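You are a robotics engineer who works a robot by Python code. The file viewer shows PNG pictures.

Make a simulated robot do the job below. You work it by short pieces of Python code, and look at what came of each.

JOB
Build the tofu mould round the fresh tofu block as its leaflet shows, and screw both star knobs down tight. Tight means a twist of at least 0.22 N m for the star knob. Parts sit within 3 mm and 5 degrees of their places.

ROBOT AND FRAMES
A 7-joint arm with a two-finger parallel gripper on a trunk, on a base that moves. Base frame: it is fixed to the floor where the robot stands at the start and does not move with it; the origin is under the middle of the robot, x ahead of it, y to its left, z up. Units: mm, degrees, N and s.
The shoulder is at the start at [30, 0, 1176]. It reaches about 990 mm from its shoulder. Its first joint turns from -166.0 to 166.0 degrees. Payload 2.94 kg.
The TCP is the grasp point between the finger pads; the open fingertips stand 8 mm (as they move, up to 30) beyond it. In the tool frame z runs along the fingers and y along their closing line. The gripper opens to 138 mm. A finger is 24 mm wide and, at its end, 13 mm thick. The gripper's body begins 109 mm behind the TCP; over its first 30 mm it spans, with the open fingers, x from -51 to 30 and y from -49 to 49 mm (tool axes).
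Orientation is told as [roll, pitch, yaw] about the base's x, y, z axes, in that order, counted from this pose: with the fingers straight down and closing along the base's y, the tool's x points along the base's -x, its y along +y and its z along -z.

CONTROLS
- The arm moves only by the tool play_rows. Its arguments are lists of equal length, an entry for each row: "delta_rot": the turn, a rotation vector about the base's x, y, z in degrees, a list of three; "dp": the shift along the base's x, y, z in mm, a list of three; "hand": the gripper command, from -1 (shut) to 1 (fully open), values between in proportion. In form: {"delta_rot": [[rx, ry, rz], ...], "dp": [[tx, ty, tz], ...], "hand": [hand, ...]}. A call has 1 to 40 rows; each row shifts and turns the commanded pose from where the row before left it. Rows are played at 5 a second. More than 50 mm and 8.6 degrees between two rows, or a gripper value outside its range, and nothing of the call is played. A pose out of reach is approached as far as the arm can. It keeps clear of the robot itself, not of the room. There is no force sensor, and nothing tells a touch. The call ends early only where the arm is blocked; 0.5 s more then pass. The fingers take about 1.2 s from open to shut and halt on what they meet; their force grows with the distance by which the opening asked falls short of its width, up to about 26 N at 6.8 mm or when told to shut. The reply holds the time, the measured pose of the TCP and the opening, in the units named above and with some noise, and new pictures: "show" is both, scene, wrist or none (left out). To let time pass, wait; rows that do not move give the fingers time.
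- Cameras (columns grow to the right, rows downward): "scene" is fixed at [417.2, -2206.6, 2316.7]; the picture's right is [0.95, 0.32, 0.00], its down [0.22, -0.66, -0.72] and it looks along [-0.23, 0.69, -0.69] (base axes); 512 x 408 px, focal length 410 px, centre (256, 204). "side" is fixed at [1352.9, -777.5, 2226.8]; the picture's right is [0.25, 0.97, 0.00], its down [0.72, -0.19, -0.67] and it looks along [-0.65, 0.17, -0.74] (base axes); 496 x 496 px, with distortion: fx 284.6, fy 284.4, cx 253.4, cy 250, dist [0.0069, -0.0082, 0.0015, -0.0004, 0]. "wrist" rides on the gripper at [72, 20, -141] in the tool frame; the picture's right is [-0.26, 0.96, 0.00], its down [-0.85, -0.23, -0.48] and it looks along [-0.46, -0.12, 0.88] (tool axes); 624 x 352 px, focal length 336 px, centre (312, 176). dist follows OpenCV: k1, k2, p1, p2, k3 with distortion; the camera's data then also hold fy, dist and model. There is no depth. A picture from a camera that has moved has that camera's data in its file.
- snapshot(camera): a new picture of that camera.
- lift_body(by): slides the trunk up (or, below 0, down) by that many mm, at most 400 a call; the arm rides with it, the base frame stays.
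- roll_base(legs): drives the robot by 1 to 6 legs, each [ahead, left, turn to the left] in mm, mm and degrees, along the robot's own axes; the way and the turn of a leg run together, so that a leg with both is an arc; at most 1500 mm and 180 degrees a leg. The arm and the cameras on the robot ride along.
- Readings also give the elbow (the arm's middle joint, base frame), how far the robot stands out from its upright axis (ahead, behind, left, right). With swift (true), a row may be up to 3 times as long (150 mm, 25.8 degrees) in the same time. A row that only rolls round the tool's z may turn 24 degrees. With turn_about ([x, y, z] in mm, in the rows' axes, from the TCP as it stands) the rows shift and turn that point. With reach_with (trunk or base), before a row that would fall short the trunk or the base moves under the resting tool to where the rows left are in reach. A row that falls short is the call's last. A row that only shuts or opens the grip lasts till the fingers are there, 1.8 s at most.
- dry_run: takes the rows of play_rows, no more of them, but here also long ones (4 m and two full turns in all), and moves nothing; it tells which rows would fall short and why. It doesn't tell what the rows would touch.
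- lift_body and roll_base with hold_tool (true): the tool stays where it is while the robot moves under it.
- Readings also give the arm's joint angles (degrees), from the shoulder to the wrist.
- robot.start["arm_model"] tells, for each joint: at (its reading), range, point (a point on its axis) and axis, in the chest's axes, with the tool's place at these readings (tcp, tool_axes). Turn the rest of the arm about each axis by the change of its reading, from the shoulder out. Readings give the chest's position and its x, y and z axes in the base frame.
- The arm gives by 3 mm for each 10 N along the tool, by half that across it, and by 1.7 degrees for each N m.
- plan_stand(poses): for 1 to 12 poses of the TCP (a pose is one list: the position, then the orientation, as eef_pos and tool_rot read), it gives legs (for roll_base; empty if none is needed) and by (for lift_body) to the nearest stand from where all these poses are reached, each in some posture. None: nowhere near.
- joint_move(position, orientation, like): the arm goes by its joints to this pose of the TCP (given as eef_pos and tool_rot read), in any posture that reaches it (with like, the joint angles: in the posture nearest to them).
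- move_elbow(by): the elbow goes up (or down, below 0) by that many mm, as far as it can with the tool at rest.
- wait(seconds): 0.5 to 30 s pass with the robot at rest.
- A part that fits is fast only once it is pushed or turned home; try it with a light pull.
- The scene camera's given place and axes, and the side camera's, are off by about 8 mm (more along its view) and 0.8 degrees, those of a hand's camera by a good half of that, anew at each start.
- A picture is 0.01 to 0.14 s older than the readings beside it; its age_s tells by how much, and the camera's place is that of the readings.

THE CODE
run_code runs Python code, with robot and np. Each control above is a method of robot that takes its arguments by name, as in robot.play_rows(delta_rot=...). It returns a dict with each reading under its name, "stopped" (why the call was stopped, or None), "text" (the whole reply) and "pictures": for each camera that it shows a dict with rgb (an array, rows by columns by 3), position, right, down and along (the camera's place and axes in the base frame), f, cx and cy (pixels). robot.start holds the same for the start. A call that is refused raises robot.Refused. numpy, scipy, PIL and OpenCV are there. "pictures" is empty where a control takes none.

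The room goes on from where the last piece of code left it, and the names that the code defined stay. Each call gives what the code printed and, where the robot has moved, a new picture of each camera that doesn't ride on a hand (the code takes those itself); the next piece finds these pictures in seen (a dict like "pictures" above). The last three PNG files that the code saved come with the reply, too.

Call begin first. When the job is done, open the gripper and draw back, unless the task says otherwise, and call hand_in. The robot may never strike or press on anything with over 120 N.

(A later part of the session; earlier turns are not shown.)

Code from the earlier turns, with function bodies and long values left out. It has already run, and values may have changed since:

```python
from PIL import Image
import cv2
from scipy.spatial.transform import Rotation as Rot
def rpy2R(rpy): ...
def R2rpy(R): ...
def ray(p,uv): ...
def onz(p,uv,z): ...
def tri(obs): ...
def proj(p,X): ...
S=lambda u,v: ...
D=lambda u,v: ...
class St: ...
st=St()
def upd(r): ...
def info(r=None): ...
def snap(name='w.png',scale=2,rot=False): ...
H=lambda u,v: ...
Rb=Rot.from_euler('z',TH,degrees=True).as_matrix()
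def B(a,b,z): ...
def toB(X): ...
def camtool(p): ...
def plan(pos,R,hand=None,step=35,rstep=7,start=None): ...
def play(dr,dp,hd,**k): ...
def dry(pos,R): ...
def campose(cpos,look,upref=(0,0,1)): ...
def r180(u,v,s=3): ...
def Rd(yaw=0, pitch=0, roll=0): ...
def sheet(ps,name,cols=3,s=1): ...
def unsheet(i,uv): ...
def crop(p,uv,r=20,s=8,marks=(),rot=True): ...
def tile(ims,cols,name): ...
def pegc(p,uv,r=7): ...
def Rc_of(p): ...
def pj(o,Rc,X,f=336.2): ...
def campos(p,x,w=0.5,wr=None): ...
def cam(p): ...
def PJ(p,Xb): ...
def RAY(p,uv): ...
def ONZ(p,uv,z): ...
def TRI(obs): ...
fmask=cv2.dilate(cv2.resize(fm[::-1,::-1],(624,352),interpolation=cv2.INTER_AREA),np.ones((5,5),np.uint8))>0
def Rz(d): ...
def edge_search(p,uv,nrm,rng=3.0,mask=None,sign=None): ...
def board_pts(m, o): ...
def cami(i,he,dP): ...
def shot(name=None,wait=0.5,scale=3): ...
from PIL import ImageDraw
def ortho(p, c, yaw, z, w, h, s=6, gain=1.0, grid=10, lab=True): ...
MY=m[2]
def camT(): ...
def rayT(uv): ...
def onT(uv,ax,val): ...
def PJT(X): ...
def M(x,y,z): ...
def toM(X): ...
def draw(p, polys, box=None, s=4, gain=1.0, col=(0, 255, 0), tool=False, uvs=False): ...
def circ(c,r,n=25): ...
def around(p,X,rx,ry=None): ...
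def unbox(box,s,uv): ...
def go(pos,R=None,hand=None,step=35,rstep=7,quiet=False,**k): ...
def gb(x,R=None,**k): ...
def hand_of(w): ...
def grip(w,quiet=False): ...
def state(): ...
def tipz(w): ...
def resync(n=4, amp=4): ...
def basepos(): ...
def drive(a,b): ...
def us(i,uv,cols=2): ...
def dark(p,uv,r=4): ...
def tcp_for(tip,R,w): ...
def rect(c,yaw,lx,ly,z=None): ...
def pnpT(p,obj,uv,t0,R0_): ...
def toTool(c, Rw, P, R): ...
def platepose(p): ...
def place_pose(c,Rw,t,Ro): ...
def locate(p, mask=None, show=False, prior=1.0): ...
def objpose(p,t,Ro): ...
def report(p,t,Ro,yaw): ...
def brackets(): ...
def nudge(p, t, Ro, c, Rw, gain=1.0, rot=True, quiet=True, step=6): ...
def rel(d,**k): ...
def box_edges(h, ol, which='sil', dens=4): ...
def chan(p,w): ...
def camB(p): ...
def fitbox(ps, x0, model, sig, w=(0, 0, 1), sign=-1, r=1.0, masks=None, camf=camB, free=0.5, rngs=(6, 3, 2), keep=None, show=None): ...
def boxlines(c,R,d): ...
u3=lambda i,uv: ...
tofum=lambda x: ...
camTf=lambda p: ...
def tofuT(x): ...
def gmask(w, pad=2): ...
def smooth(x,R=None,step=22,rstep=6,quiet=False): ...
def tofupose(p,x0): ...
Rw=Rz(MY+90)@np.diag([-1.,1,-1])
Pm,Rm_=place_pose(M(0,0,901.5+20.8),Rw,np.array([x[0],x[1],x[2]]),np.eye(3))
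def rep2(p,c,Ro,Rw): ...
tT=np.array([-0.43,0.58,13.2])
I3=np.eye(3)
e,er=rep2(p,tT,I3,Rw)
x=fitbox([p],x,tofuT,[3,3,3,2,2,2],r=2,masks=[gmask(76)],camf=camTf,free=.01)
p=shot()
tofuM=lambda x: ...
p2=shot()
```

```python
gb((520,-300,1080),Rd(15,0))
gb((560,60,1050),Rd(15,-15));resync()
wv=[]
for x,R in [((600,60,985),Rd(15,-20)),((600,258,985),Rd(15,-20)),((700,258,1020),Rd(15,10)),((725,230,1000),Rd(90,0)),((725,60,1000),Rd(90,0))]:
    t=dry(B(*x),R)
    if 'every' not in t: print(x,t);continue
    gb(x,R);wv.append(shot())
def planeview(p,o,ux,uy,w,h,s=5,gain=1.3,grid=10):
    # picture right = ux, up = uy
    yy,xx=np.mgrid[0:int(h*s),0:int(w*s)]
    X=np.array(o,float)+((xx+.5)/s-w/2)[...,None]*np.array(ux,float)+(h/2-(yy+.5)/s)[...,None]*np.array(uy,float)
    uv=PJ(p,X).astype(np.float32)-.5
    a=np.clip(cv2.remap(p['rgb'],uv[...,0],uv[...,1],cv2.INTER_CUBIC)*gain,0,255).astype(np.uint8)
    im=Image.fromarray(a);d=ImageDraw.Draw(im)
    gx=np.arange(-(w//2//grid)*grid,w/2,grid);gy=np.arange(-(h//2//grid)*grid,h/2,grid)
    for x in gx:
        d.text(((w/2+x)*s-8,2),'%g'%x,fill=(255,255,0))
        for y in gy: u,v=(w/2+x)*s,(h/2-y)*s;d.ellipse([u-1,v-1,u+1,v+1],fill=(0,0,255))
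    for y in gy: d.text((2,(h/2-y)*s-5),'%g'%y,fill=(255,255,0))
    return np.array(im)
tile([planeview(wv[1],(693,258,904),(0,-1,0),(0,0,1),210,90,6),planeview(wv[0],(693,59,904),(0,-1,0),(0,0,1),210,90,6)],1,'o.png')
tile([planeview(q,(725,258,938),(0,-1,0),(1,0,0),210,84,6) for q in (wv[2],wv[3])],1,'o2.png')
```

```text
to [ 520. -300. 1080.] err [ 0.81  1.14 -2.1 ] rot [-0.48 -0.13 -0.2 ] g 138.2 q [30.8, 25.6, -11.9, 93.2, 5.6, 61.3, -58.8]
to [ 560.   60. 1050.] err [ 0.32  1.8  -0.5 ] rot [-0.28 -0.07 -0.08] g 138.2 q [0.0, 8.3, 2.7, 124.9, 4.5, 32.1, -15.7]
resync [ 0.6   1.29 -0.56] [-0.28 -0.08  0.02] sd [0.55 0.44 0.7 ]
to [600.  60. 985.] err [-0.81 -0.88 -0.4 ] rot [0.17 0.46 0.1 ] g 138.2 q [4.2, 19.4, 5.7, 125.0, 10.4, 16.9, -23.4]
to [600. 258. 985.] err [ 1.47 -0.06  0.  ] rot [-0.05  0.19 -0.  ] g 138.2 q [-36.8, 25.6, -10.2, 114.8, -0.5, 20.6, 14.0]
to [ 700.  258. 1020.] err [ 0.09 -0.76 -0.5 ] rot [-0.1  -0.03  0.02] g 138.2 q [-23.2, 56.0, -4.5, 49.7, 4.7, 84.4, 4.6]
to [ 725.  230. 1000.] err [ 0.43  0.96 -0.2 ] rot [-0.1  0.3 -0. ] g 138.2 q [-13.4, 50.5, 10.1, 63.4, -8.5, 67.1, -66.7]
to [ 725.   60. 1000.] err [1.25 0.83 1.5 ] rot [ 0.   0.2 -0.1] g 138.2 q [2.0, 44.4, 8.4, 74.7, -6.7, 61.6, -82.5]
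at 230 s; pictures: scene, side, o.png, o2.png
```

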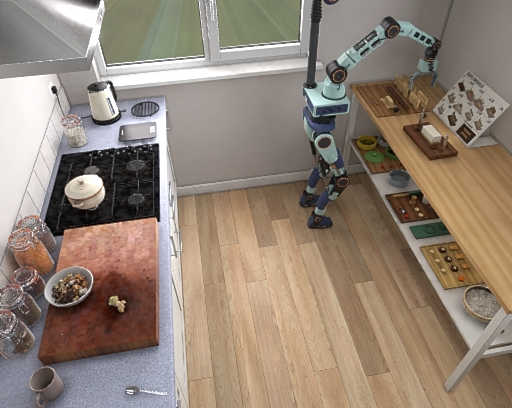

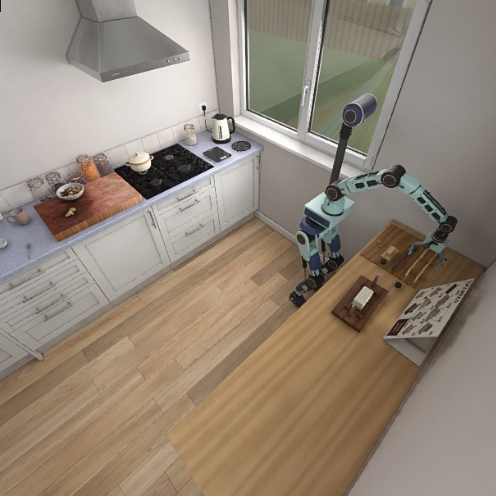

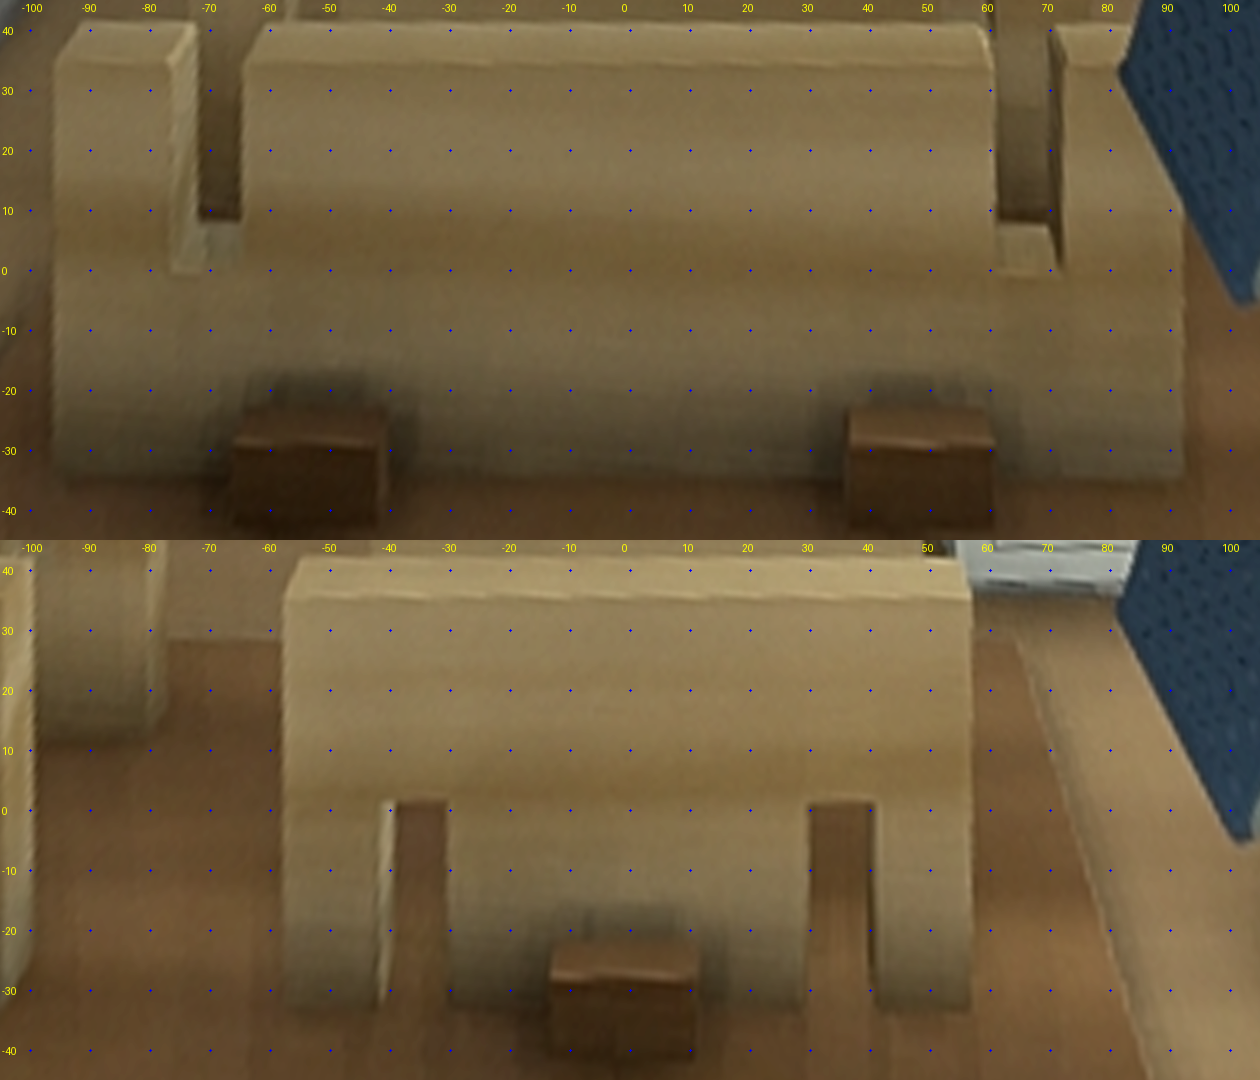

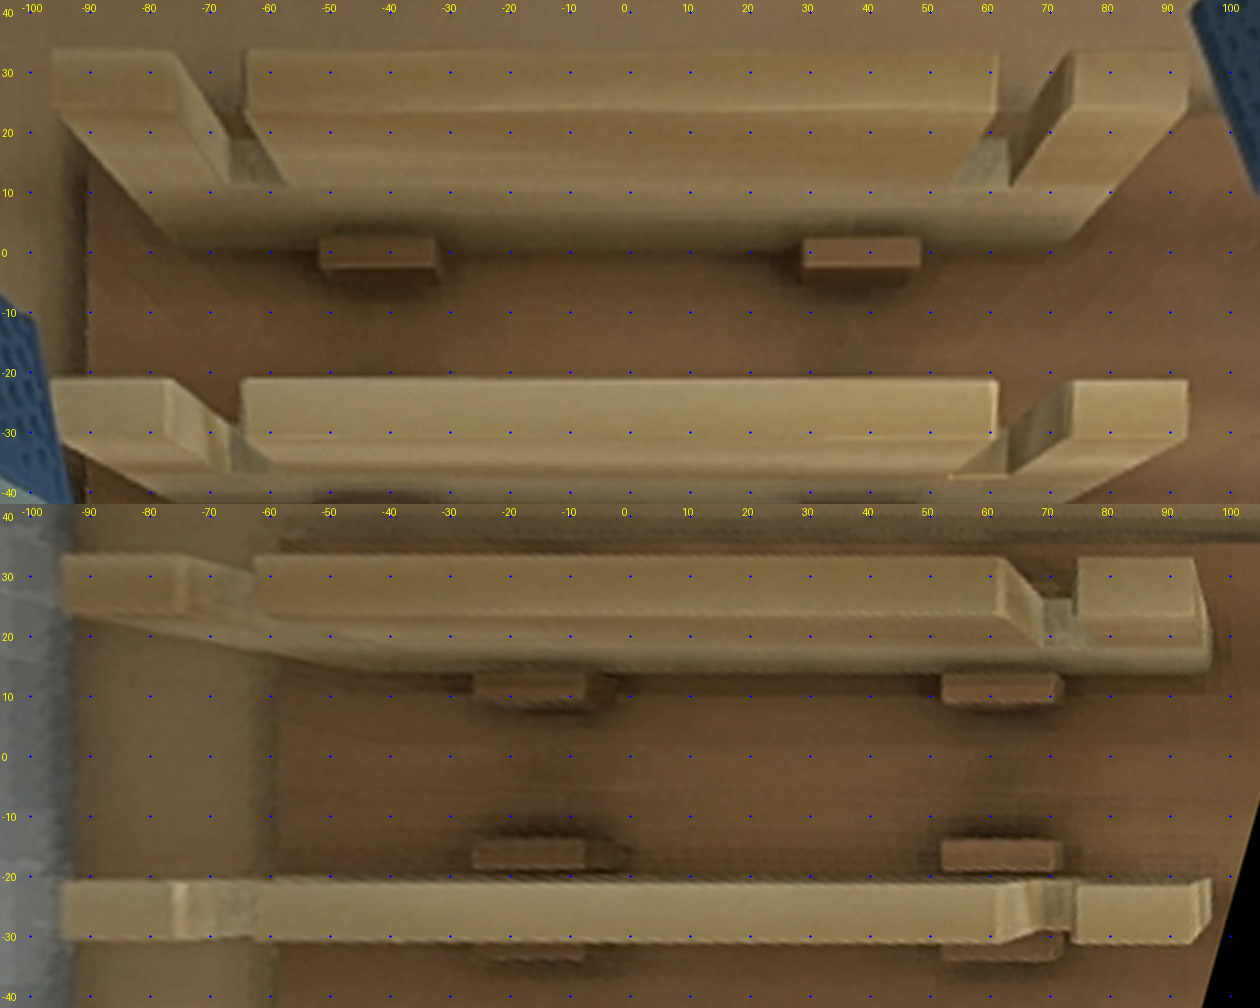

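```python
LW=dict(L=188.4,H=68.6,T=10.0,n0=62.8,n1=74.5,nd=34.3)
def wall_lines(c,R,W=LW,down=False):
    # c = middle of the top face; x along, y across, z downward (as the tool)
    L,Hh,T,n0,n1,nd=[W[k] for k in ('L','H','T','n0','n1','nd')];h=L/2
    if not down: pr=[(-h,Hh),(-h,0),(-n1,0),(-n1,nd),(-n0,nd),(-n0,0),(n0,0),(n0,nd),(n1,nd),(n1,0),(h,0),(h,Hh),(-h,Hh)]
    else: pr=[(-h,0),(-h,Hh),(-n1,Hh),(-n1,nd),(-n0,nd),(-n0,Hh),(n0,Hh),(n0,nd),(n1,nd),(n1,Hh),(h,Hh),(h,0),(-h,0)]
    out=[np.array([(x,T/2,z) for x,z in pr])]
    segs=[(-h,-n1),(-n0,n0),(n1,h)] if not down else [(-h,h)]
    for a,b in segs: out.append(np.array([(a,T/2,0),(a,-T/2,0),(b,-T/2,0),(b,T/2,0)]))
    return [q@R.T+c for q in out]
Rw90=Rd(90)
gb((699,259.2,1010),Rw90,hand=hand_of(32))
gb((699,259.2,985));resync()
gb((699,259.2,957.5),step=8)
p=shot()
Image.fromarray(draw(p,wall_lines(np.array([0,0,19.5]),I3),(190,0,430,352),4,1.3,tool=True)).save('o.png')
```

```text
to [ 699.   259.2 1010. ] err [-1.12 -0.39  0.3 ] rot [-0.1 -0.1 -0.2] g 31.7 q [-16.5, 46.8, 9.8, 68.8, -7.9, 65.1, -63.1]
to [699.  259.2 985. ] err [-0.09  0.87  2.  ] rot [0.  0.1 0. ] g 31.7 q [-16.5, 48.4, 9.7, 69.9, -8.2, 62.4, -62.9]
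resync [ 0.06  0.88 -0.67] [0.   0.05 0.  ] sd [0.85 0.62 0.69]
to [699.  259.2 957.5] err [ 1.34 -1.3   1.  ] rot [ 0.   -0.05 -0.  ] g 31.7 q [-16.3, 50.6, 9.6, 70.7, -8.6, 59.5, -62.8]
at 236 s; pictures: scene, side, o.png
```

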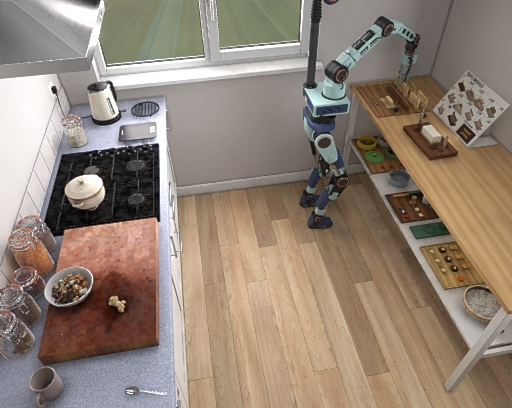

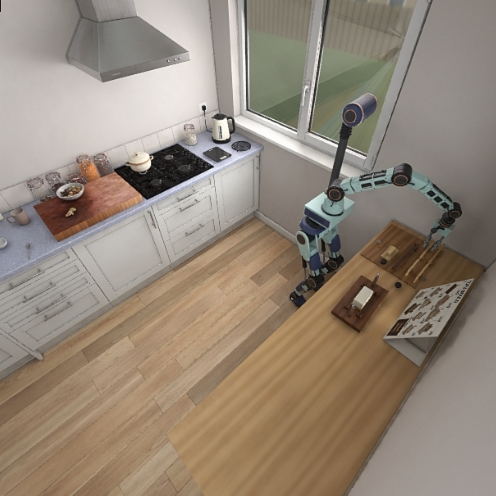

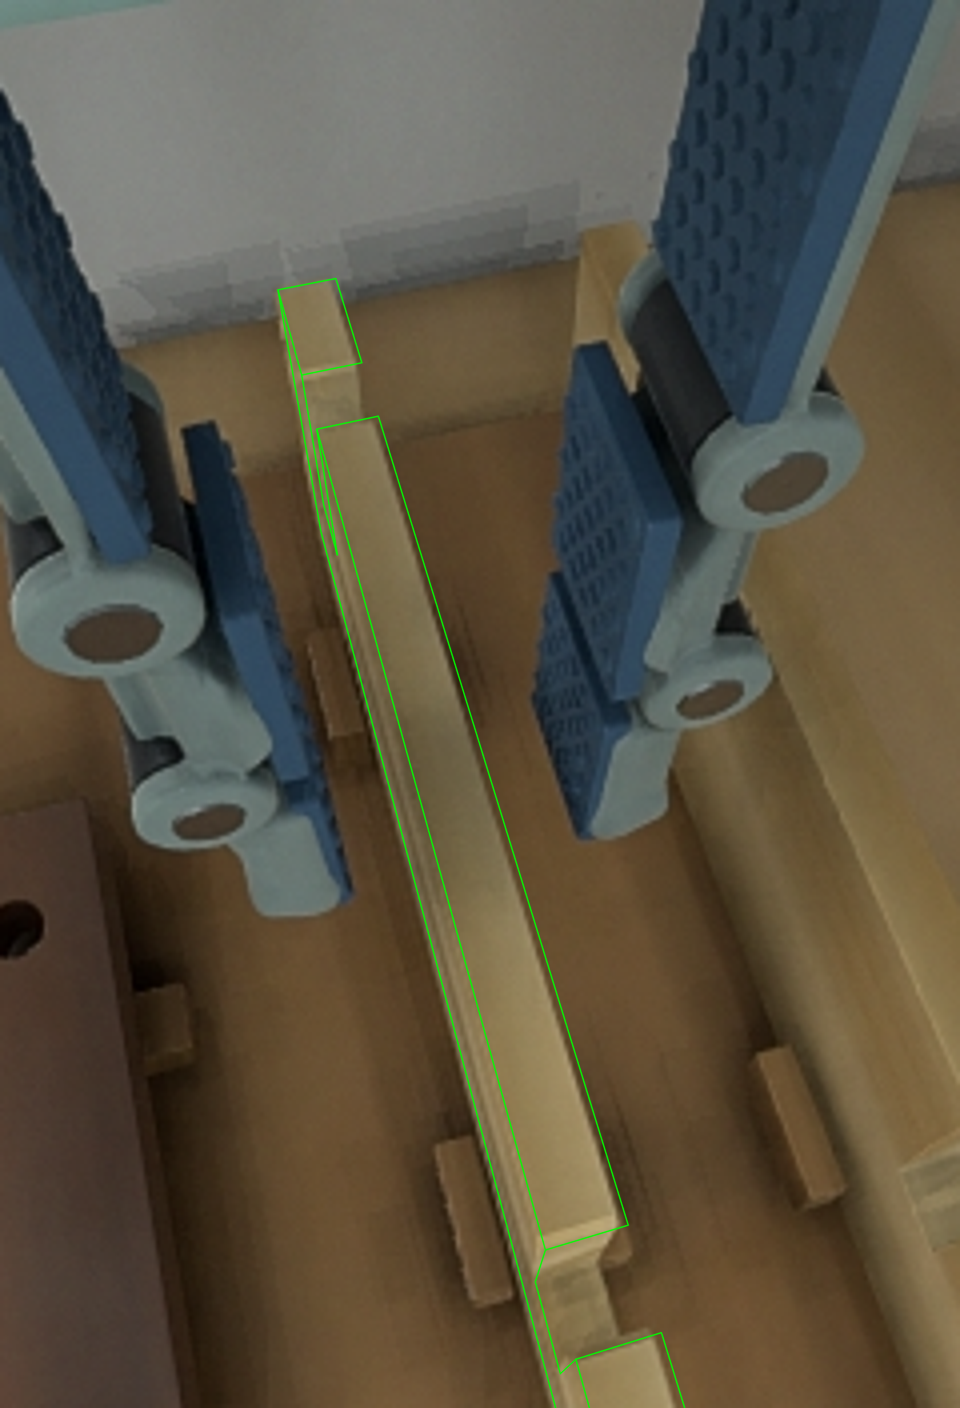

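```python
grip(16);grip(2)
pa=shot()
smooth((699,259.2,985),step=8)
pb=shot()
smooth((680,230,1060),step=20)
smooth((600,-100,1110),step=30)
smooth((640,-339,1110),Rd(90+MY),step=30)
pc_=shot()
def planeT(p,o,ux,uy,w,h,s=5,gain=1.3,grid=5):
    q=dict(p);oT,RT=camT();q['fix']=(Rb@oT,Rb@RT);return planeview(q,o,ux,uy,w,h,s,gain,grid)
tile([planeT(q,(0,0.58,19.5),(-1,0,0),(0,1,0),210,26,8,g,10) for q,g in ((pa,1.4),(pb,1.4),(pc_,1.1))],1,'o.png')
```

```text
grip asked 16 is 15.9 err [ 1.3  -1.16  1.2 ]
grip asked 2 is 9.9 err [ 1.3  -1.16  1.1 ]
to [699.  259.2 985. ] err [-0.24  0.38 -1.2 ] g 9.9 q [-16.3, 48.6, 9.9, 69.8, -8.3, 62.3, -62.9]
to [ 680.  230. 1060.] err [-0.09 -1.13  1.1 ] g 9.9 q [-13.3, 38.9, 10.8, 74.3, -7.3, 67.4, -65.1]
to [ 600. -100. 1110.] err [-1.98 -2.02  0.5 ] g 9.9 q [18.7, 20.5, 4.1, 94.7, -1.6, 64.9, -103.9]
to [ 640. -339. 1110.] err [-0.22  0.03  0.1 ] g 9.9 q [36.6, 45.0, 1.7, 54.4, -1.2, 80.6, -128.0]
at 248 s; pictures: scene, side, o.png
```

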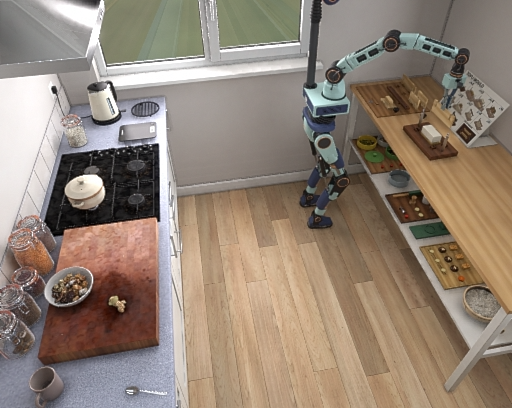

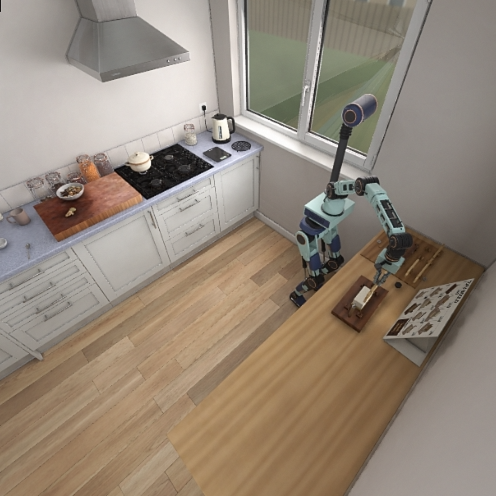

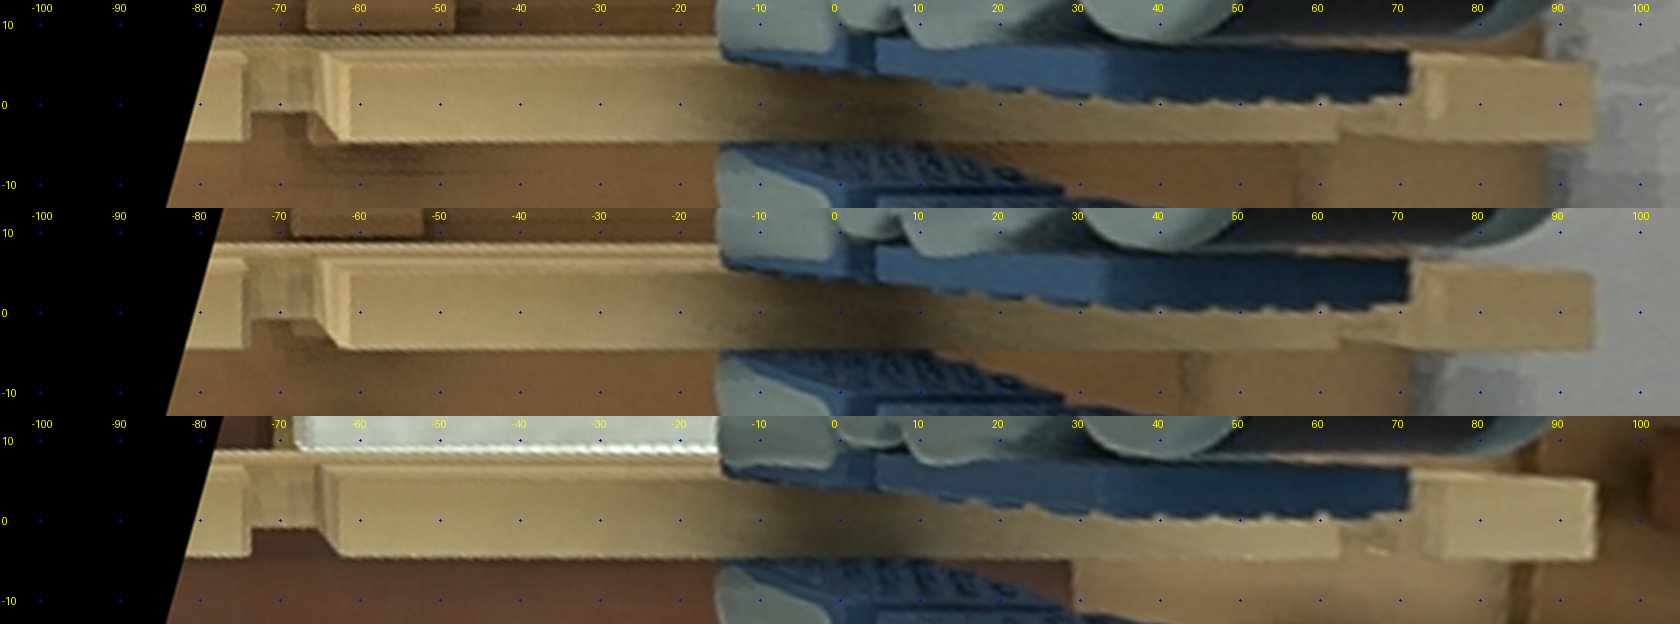

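```python
tW=np.array([-0.15,0.65,19.5]);RwW=Rz(MY+90)@np.diag([-1.,1,-1])
def servo(t,Ro,target,Rw,tol=.3,n=4,step=6,rtol=.2,loc=None):
    global p
    for i in range(n):
        nudge(p,t,Ro,M(*target),Rw,step=step,gain=1.0 if i==0 else .8) if i==0 else nudge2(p,t,Ro,target,Rw)
        p=shot();(loc or locate)(p);e,er=rep2(p,t,Ro,Rw)
        if np.abs(e[:2]-np.array(target[:2])).max()<tol and np.abs(er).max()<rtol: break
    return e,er
def nudge2(p,t,Ro,target,Rw):
    return nudge(p,t,Ro,M(*target),Rw,gain=.7,step=6)
_loc=locate
def locate(p,**k):
    import io,contextlib
    with contextlib.redirect_stdout(io.StringIO()) as f: r=_loc(p,**k)
    p['txt']=f.getvalue();s=p['txt'].split();print('n',s[2],'med',s[4],'true-cmd',toB(B(*r[0])-st.cpos),end=' | ');return r
Pm,Rm_=place_pose(M(36.2,0,1020),RwW,tW,I3)
smooth(Pm,Rm_,step=20)
p=shot();locate(p);rep2(p,tW,I3,RwW)
servo(tW,I3,(36.2,0,1015),RwW,tol=1,rtol=.6)
servo(tW,I3,(36.2,0,978),RwW,tol=.35,rtol=.25)
def wl(t,**k): return [(q,(255,0,255),True) for q in wall_lines(t,I3,**k)]
Image.fromarray(draw(p,brackets(),(190,0,430,352),4,1.3)).save('o.png')
```

```text
to [ 648.76 -336.91 1039.5 ] err [-0.37 -0.77  0.6 ] g 9.9 q [36.2, 48.6, 2.0, 59.3, -1.6, 72.1, -127.6]
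n 83 med 0.06 true-cmd [ 0.36 -0.49 -0.02] | object in mould frame [  36.53   -0.51 1019.98] turn [0.  0.  0.1]
n 83 med 0.05 true-cmd [0.94 0.01 0.46] | object in mould frame [  36.81    0.45 1015.48] turn [-0.03 -0.02  0.07]
n 85 med 0.08 true-cmd [ 0.44 -0.61  0.05] | object in mould frame [ 35.67  -0.57 977.59] turn [ 0.06  0.   -0.45]
n 85 med 0.04 true-cmd [ 0.69 -0.48 -0.27] | object in mould frame [ 36.3   -0.07 977.56] turn [-0.03 -0.01  0.09]
at 254 s; pictures: scene, side, o.png
```

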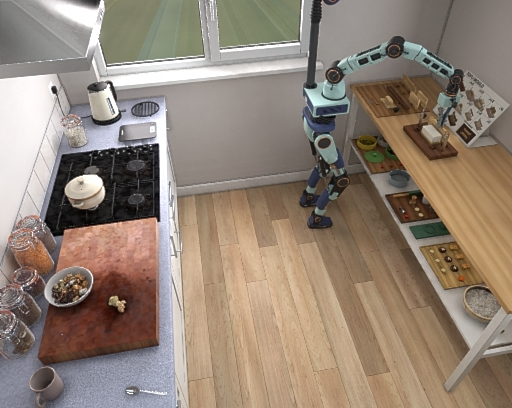

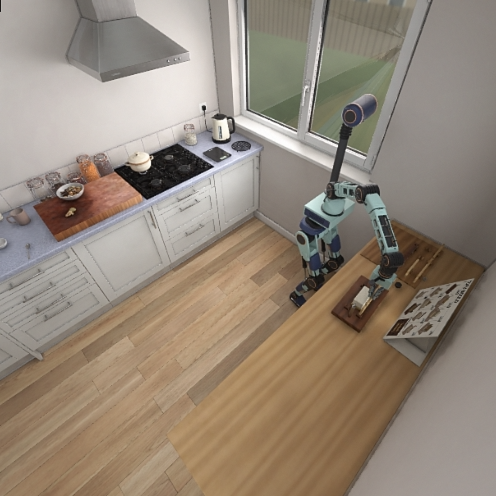

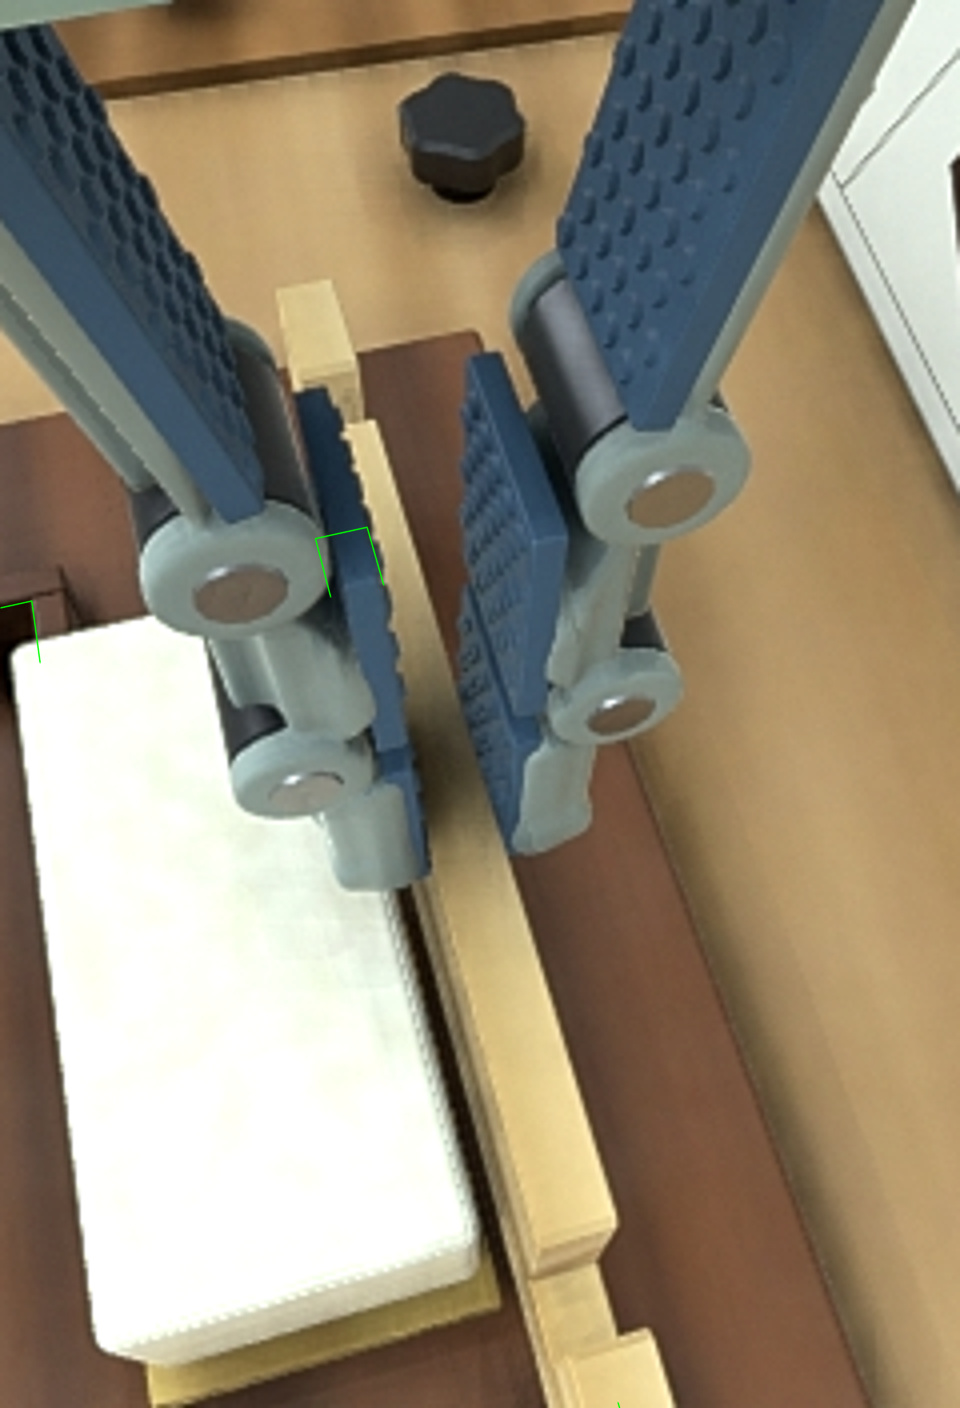

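```python
def lower(t,Ro,Rw,steps,lim=2.0):
    global p
    z0=toB(B(*p['true'][0])-st.cpos)[2]
    for dz in steps:
        rel((0,0,-dz),step=2);p=shot();locate(p);e,er=rep2(p,t,Ro,Rw)
        lag=toB(B(*p['true'][0])-st.cpos)[2]-z0
        if lag>lim: print('contact, lag',round(lag,2));break
    return e,er,lag
e,er,lag=lower(tW,I3,RwW,[3,2,2,3,3,3,2,2,2])
```

```text
n 86 med 0.05 true-cmd [ 0.87 -0.91  0.62] | object in mould frame [ 36.45  -0.5  975.44] turn [0.02 0.   0.08]
n 87 med 0.04 true-cmd [ 0.96 -1.1   0.38] | object in mould frame [ 36.53  -0.71 973.21] turn [-0.01  0.01  0.1 ]
n 88 med 0.07 true-cmd [ 0.63 -0.94  0.72] | object in mould frame [ 36.21  -0.54 971.55] turn [-0.06 -0.    0.11]
n 88 med 0.06 true-cmd [ 0.53 -1.06  0.55] | object in mould frame [ 36.12  -0.63 968.38] turn [ 0.   -0.02  0.09]
n 88 med 0.06 true-cmd [ 0.64 -1.3   0.43] | object in mould frame [ 36.21  -0.88 965.26] turn [-0.02 -0.04  0.1 ]
n 89 med 0.05 true-cmd [ 0.77 -0.53  1.21] | object in mould frame [ 36.39  -0.12 963.04] turn [-0.01 -0.03  0.1 ]
n 89 med 0.04 true-cmd [ 0.73 -0.49  3.16] | object in mould frame [ 36.36  -0.08 962.98] turn [-0.01 -0.08  0.09]
contact, lag 3.42
at 261 s; pictures: scene, side
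```

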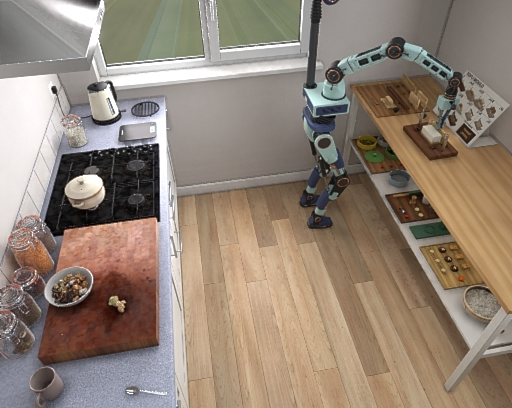

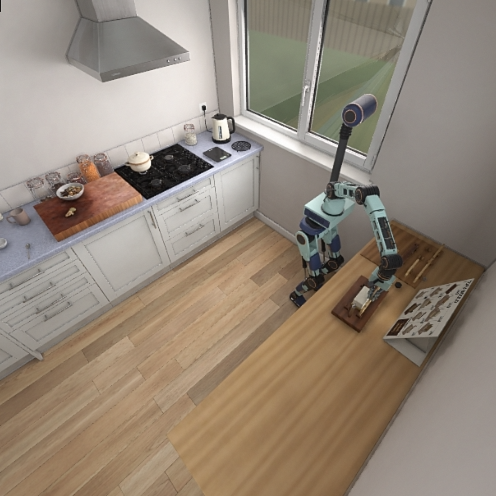

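```python
e,er,lag=lower(tW,I3,RwW,[2],lim=9)
rel((0,0,4.5),step=2)
grip(28)
rel((0,0,40),step=15)
gb((640,-339,1080))
gb((612,-339,1080),hand=1)
p=shot();locate(p);print()
def wallM(x,y,z,yaw,**k): return wall_lines(M(x,y,z),Rz(MY+yaw)@np.diag([-1.,1,-1]),**k)
LW.update(H=70,L=188.5,nd=35,n0=62.7,n1=74.1)
a1=draw(p,wallM(36.2,0,962,90),around(p,M(15,0,930),100,150),3)
gb((600,-339,1060),Rd(15,15),rstep=8)
p2=shot();locate(p2);print()
a2=draw(p2,wallM(36.2,0,962,90),around(p2,M(15,0,930),160,90),3)
tile([a1,a2],2,'o.png')
```

```text
n 89 med 0.05 true-cmd [ 0.82 -0.49  5.16] | object in mould frame [ 36.44  -0.08 962.98] turn [-0.   -0.05  0.1 ]
grip asked 28 is 27.9 err [ 0.97 -1.27  0.87]
to [ 640. -339. 1080.] err [ 0.36 -2.01 -0.2 ] rot [ 0.02 -0.12  0.13] g 27.9 q [36.3, 45.8, 1.0, 57.7, -0.7, 76.5, -128.7]
to [ 612. -339. 1080.] err [ 1.13 -1.43 -0.2 ] rot [-0.01  0.38  0.13] g 137.9 q [37.9, 41.4, 1.0, 65.5, -0.8, 73.2, -130.2]
n 134 med 0.04 true-cmd [ 0.29 -0.17 -0.19] | 
to [ 600. -339. 1060.] err [ 0.35 -2.01  0.1 ] rot [ 0.14  0.24 -0.35] g 137.9 q [24.8, 51.0, -18.0, 54.8, 2.1, 85.3, -52.3]
n 228 med 0.08 true-cmd [ 1.16 -1.3   0.52] |
at 270 s; pictures: scene, side, o.png
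```

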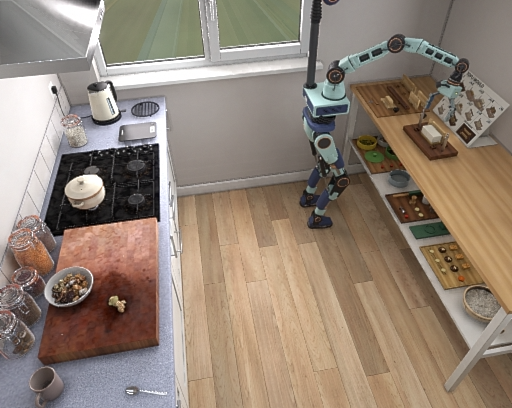

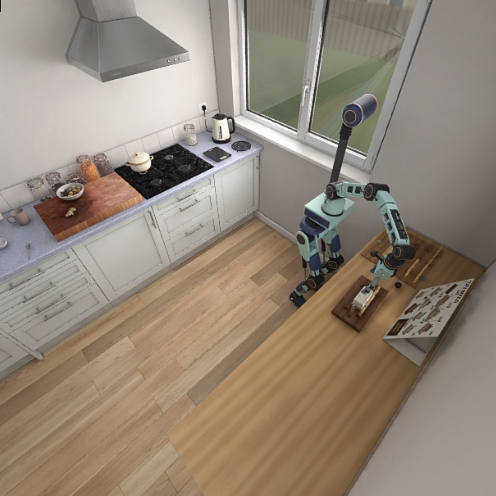

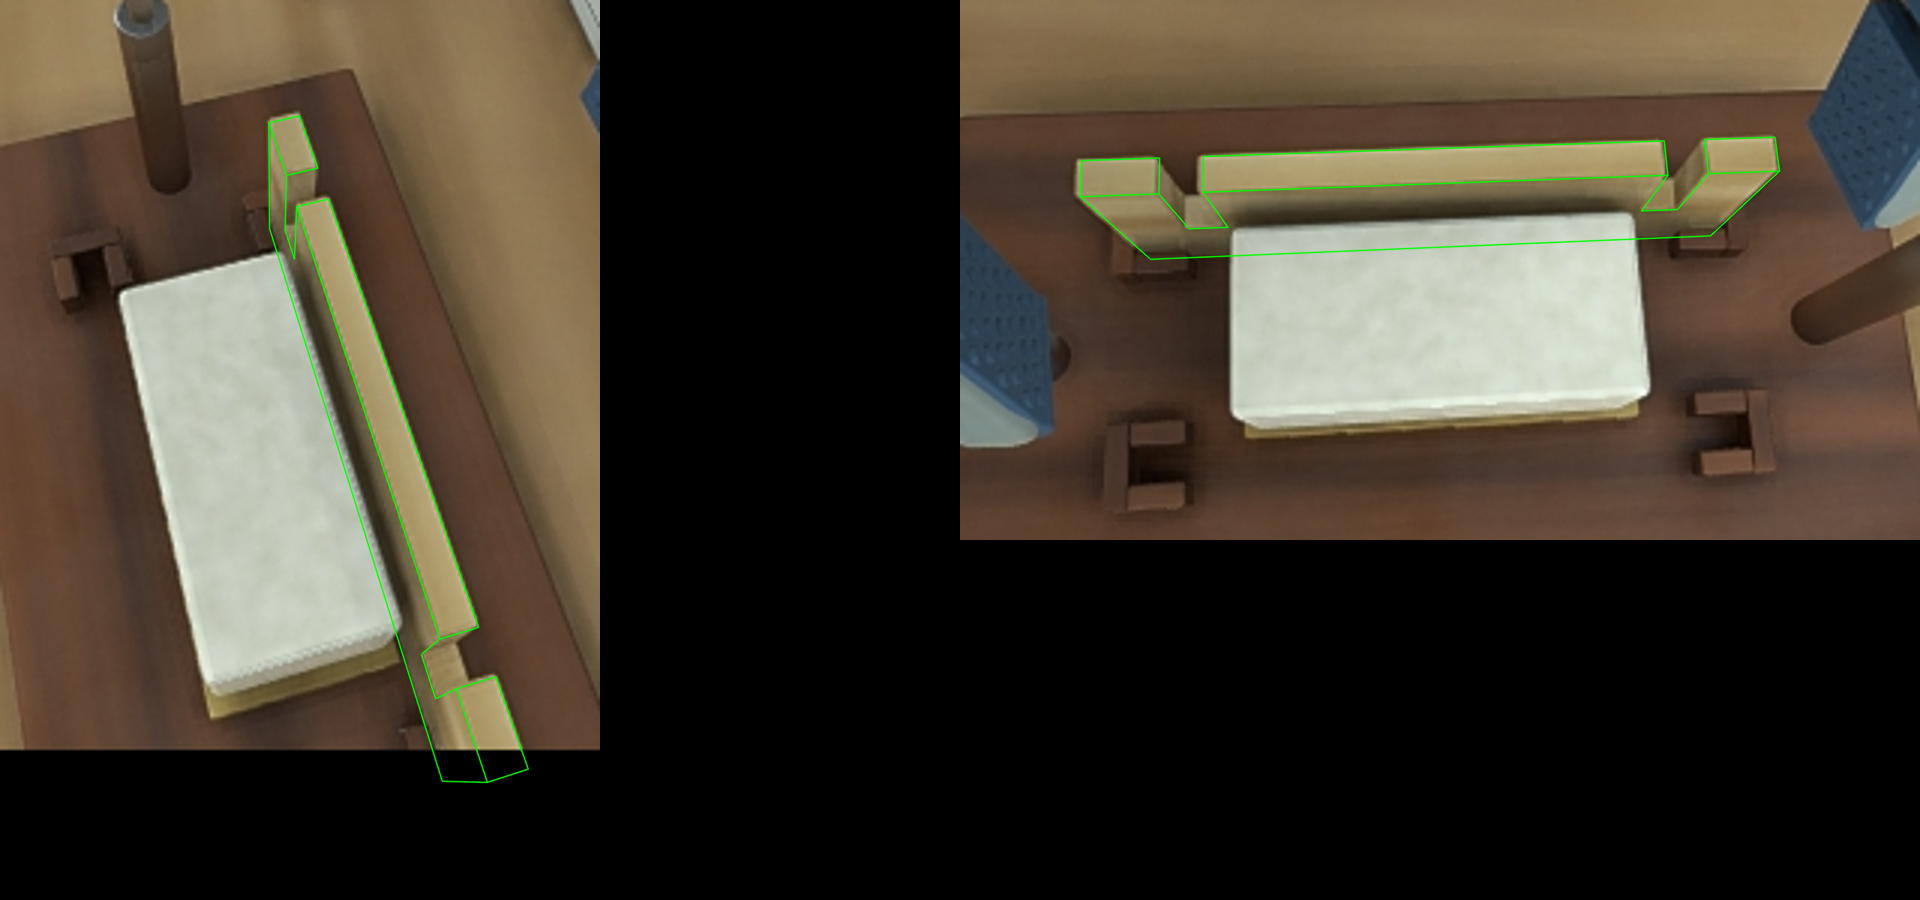

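```python
gb((600,-300,1090),Rd(15,0),hand=hand_of(32))
gb((640,100,1060),Rd(70,0))
gb((753.5,259.2,1000),Rw90)
gb((753.5,259.2,985));resync()
gb((753.5,259.2,957.5),step=8)
p=shot()
tile([planeT(p,(0,0.58,19.5),(-1,0,0),(0,1,0),210,26,8,1.4,10)],1,'o.png')
```

```text
to [ 600. -300. 1090.] err [ 0.75 -1.1   0.5 ] rot [-0.07 -0.12 -0.  ] g 30.6 q [24.6, 35.8, -16.5, 75.4, 10.2, 70.0, -56.2]
to [ 640.  100. 1060.] err [ 0.75 -2.41  0.3 ] rot [0.03 0.09 0.  ] g 31.7 q [-5.4, 27.9, 3.0, 92.2, -1.4, 60.0, -61.1]
to [ 753.5  259.2 1000. ] err [ 0.27 -2.67 -0.2 ] rot [0.  0.  0.1] g 31.7 q [-16.7, 57.9, 8.0, 48.8, -7.0, 73.7, -66.9]
to [753.5 259.2 985. ] err [ 2.13 -2.22  1.5 ] rot [ 0.1 -0.1 -0. ] g 31.7 q [-16.6, 58.6, 8.0, 49.9, -7.0, 71.8, -66.8]
resync [ 1.68 -0.71  0.37] [ 0.15 -0.02 -0.  ] sd [0.5  0.84 0.84]
to [753.5 259.2 957.5] err [-0.04 -0.56 -1.7 ] rot [-0.05  0.02  0.  ] g 31.7 q [-16.7, 60.1, 7.9, 51.9, -7.3, 68.3, -66.5]
at 280 s; pictures: scene, side, o.png
```

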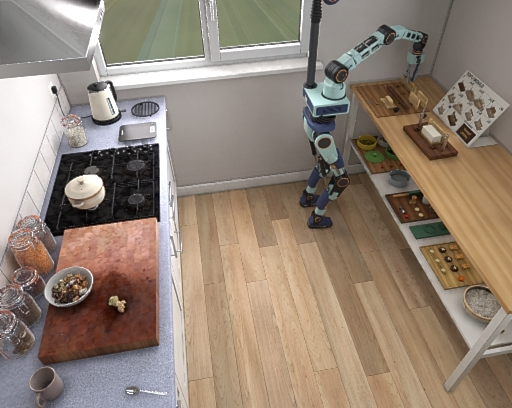

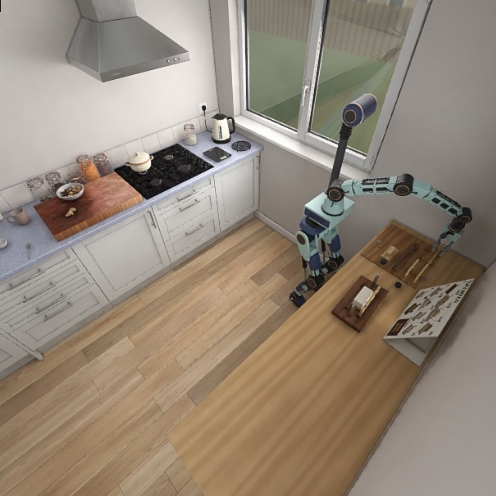

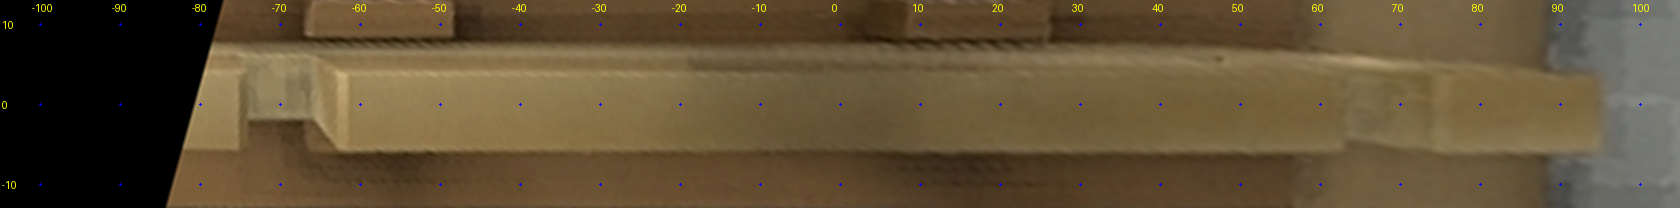

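```python
rel((1.1,0,0.5))
grip(16);grip(2)
pa=shot()
smooth(toB(st.cpos)+[0,0,28],step=8)
smooth((700,240,1040),step=20)
smooth((600,-100,1110),step=30)
smooth((576,-339,1110),Rd(90+MY),step=30)
pc_=shot()
tile([planeT(q,(0,0.58,19.5),(-1,0,0),(0,1,0),210,26,8,g,10) for q,g in ((pa,1.4),(pc_,1.1))],1,'o.png')
```

```text
grip asked 16 is 15.1 err [0.07 0.38 1.1 ]
grip asked 2 is 10.1 err [0.07 0.38 1.  ]
to [754.6 259.2 986. ] err [ 1.22  0.19 -0.3 ] g 10.1 q [-16.6, 58.6, 8.1, 50.0, -7.2, 71.7, -66.7]
to [ 700.  240. 1040.] err [-1.39 -0.69 -0.2 ] g 10.1 q [-16.4, 43.5, 6.5, 68.9, -4.7, 67.7, -66.9]
to [ 600. -100. 1110.] err [ 0.03 -2.1   0.8 ] g 10.1 q [17.2, 20.7, 2.4, 94.5, -1.1, 65.2, -104.3]
to [ 576. -339. 1110.] err [-0.   -0.97 -0.3 ] g 10.1 q [38.6, 35.0, -1.3, 71.8, 0.4, 73.3, -132.4]
at 292 s; pictures: scene, side, o.png
```

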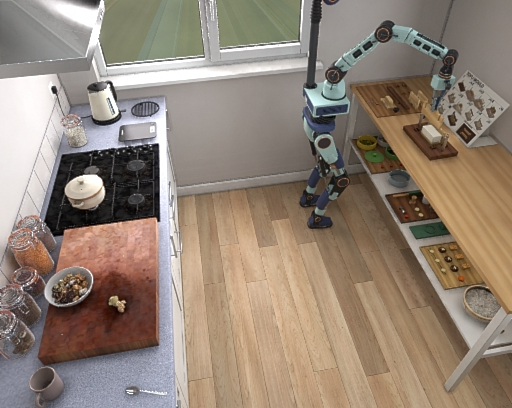

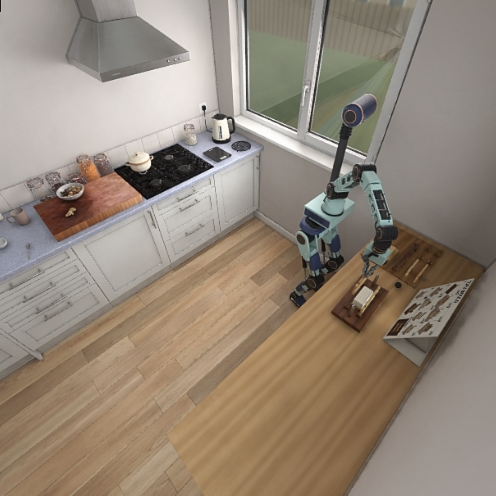

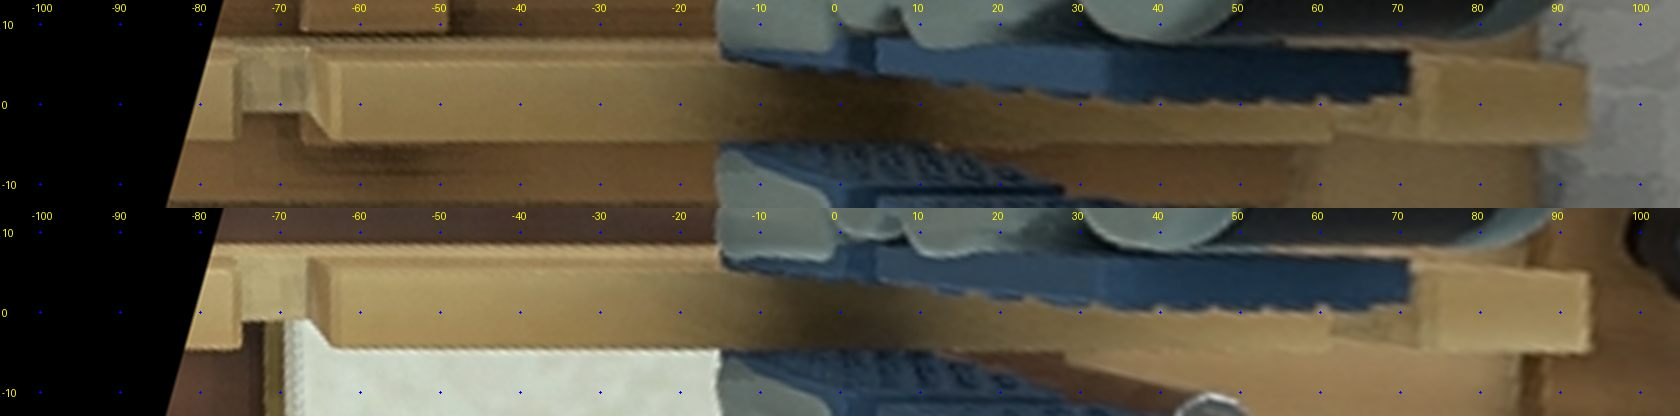

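```python
tW=np.array([0.95,0.65,19.9])
Pm,Rm_=place_pose(M(-36.2,0,1020),RwW,tW,I3)
smooth(Pm,Rm_,step=20)
p=shot();locate(p);rep2(p,tW,I3,RwW)
servo(tW,I3,(-36.2,0,1015),RwW,tol=1,rtol=.6)
e,er=servo(tW,I3,(-36.2,0.3,978.5),RwW,tol=.35,rtol=.25)
a1=draw(p,brackets(),(190,0,430,352),2,1.)
if abs(e[0]+36.2)<.45 and abs(e[1])<.8: e,er,lag=lower(tW,I3,RwW,[3,2,2,3,3,3,2,2,2])
Image.fromarray(a1).save('o.png')
```

```text
to [ 576.41 -340.   1039.9 ] err [ 0.81 -0.43 -0.1 ] g 10.1 q [37.8, 38.6, -2.5, 77.7, 1.4, 63.7, -133.5]
n 124 med 0.03 true-cmd [ 0.96  0.02 -0.59] | object in mould frame [ -35.32   -0.11 1019.41] turn [-0.2   0.22  0.02]
n 127 med 0.05 true-cmd [ 0.92 -0.18 -0.81] | object in mould frame [ -36.29   -0.11 1014.78] turn [0.25 0.1  0.02]
n 133 med 0.03 true-cmd [ 1.04 -0.39 -0.72] | object in mould frame [-36.02  -0.02 978.58] turn [-0.31 -0.18  0.  ]
n 135 med 0.03 true-cmd [ 1.18 -0.5  -0.61] | object in mould frame [-35.98   0.01 978.64] turn [-0.31 -0.18  0.01]
n 133 med 0.03 true-cmd [ 1.26  0.17 -0.69] | object in mould frame [-36.09   1.   978.46] turn [0.28 0.16 0.  ]
n 137 med 0.03 true-cmd [ 1.34  0.59 -0.72] | object in mould frame [-36.1    0.99 978.46] turn [0.28 0.16 0.01]
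at 300 s; pictures: scene, side, o.png
```

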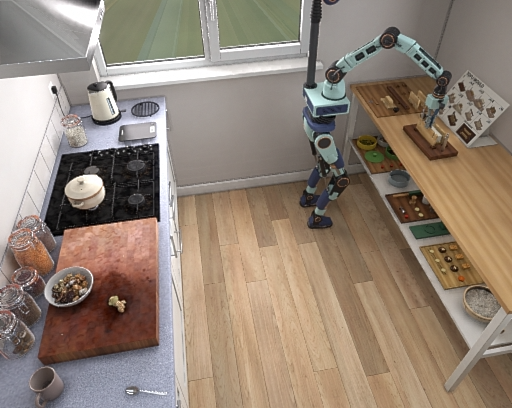

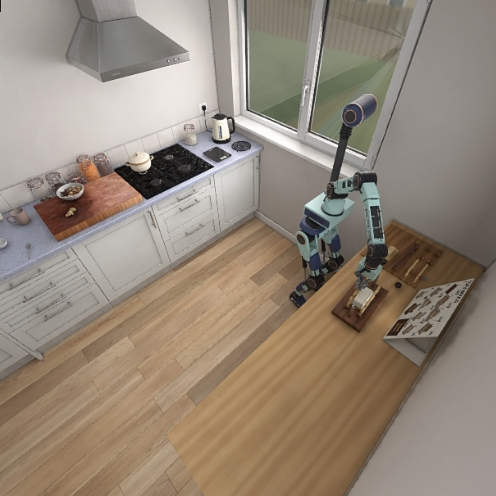

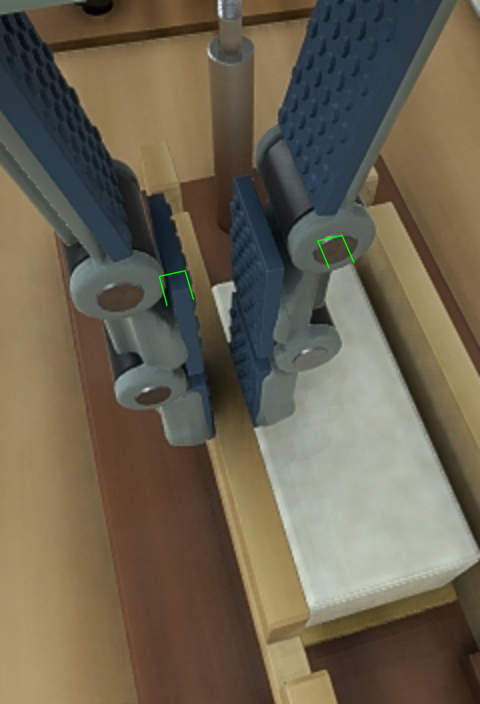

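```python
def servo_t(t,target,Rw,tol=(.3,.3),n=6,Ro=I3,gain=.9):
    global p
    for i in range(n+1):
        e,er=rep2(p,t,Ro,Rw);d=np.array(target)-e
        if (np.abs(d[:2])<tol).all() and abs(d[2])<1.2: return e,er,True
        if i==n: break
        rel(Rz(MY)@(d*(gain if abs(d[2])<3 else 1)),step=6);p=shot();locate(p)
    return e,er,False
tF=tW+[0,0,70]
e,er,ok=servo_t(tF,(-36.2,0.1,908.5),RwW,tol=(.3,.45))
if ok: e,er,lag=lower(tF,I3,RwW,[3,2,2,3,3,3,2,2,2])
```

```text
object in mould frame [-36.29   1.33 908.46] turn [0.28 0.16 0.01]
n 130 med 0.02 true-cmd [ 1.14  0.23 -1.01] | object in mould frame [-36.49  -0.12 908.2 ] turn [ 0.28  0.19 -0.  ]
n 127 med 0.03 true-cmd [ 1.15 -0.07 -0.31] | object in mould frame [-36.48  -0.38 905.9 ] turn [0.31 0.18 0.01]
n 131 med 0.03 true-cmd [ 1.14  0.04 -0.71] | object in mould frame [-36.51  -0.27 903.51] turn [0.3  0.2  0.01]
n 132 med 0.03 true-cmd [ 1.13  0.13 -0.98] | object in mould frame [-36.47  -0.18 901.24] turn [0.3  0.17 0.01]
n 134 med 0.03 true-cmd [ 1.13  0.18 -0.71] | object in mould frame [-36.41  -0.17 898.5 ] turn [ 0.28  0.13 -0.01]
n 115 med 0.03 true-cmd [ 1.3  -0.21 -0.37] | object in mould frame [-36.3   -0.5  895.84] turn [0.32 0.16 0.01]
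n 95 med 0.03 true-cmd [ 1.43 -0.11 -0.38] | object in mould frame [-36.23  -0.47 892.84] turn [0.28 0.2  0.  ]
n 83 med 0.04 true-cmd [ 1.36 -0.14  0.55] | object in mould frame [-36.1   -0.6  891.76] turn [0.22 0.08 0.01]
n 88 med 0.04 true-cmd [ 1.31 -0.17  2.55] | object in mould frame [-36.11  -0.62 891.76] turn [0.22 0.05 0.01]
contact, lag 3.56
at 310 s; pictures: scene, side
```

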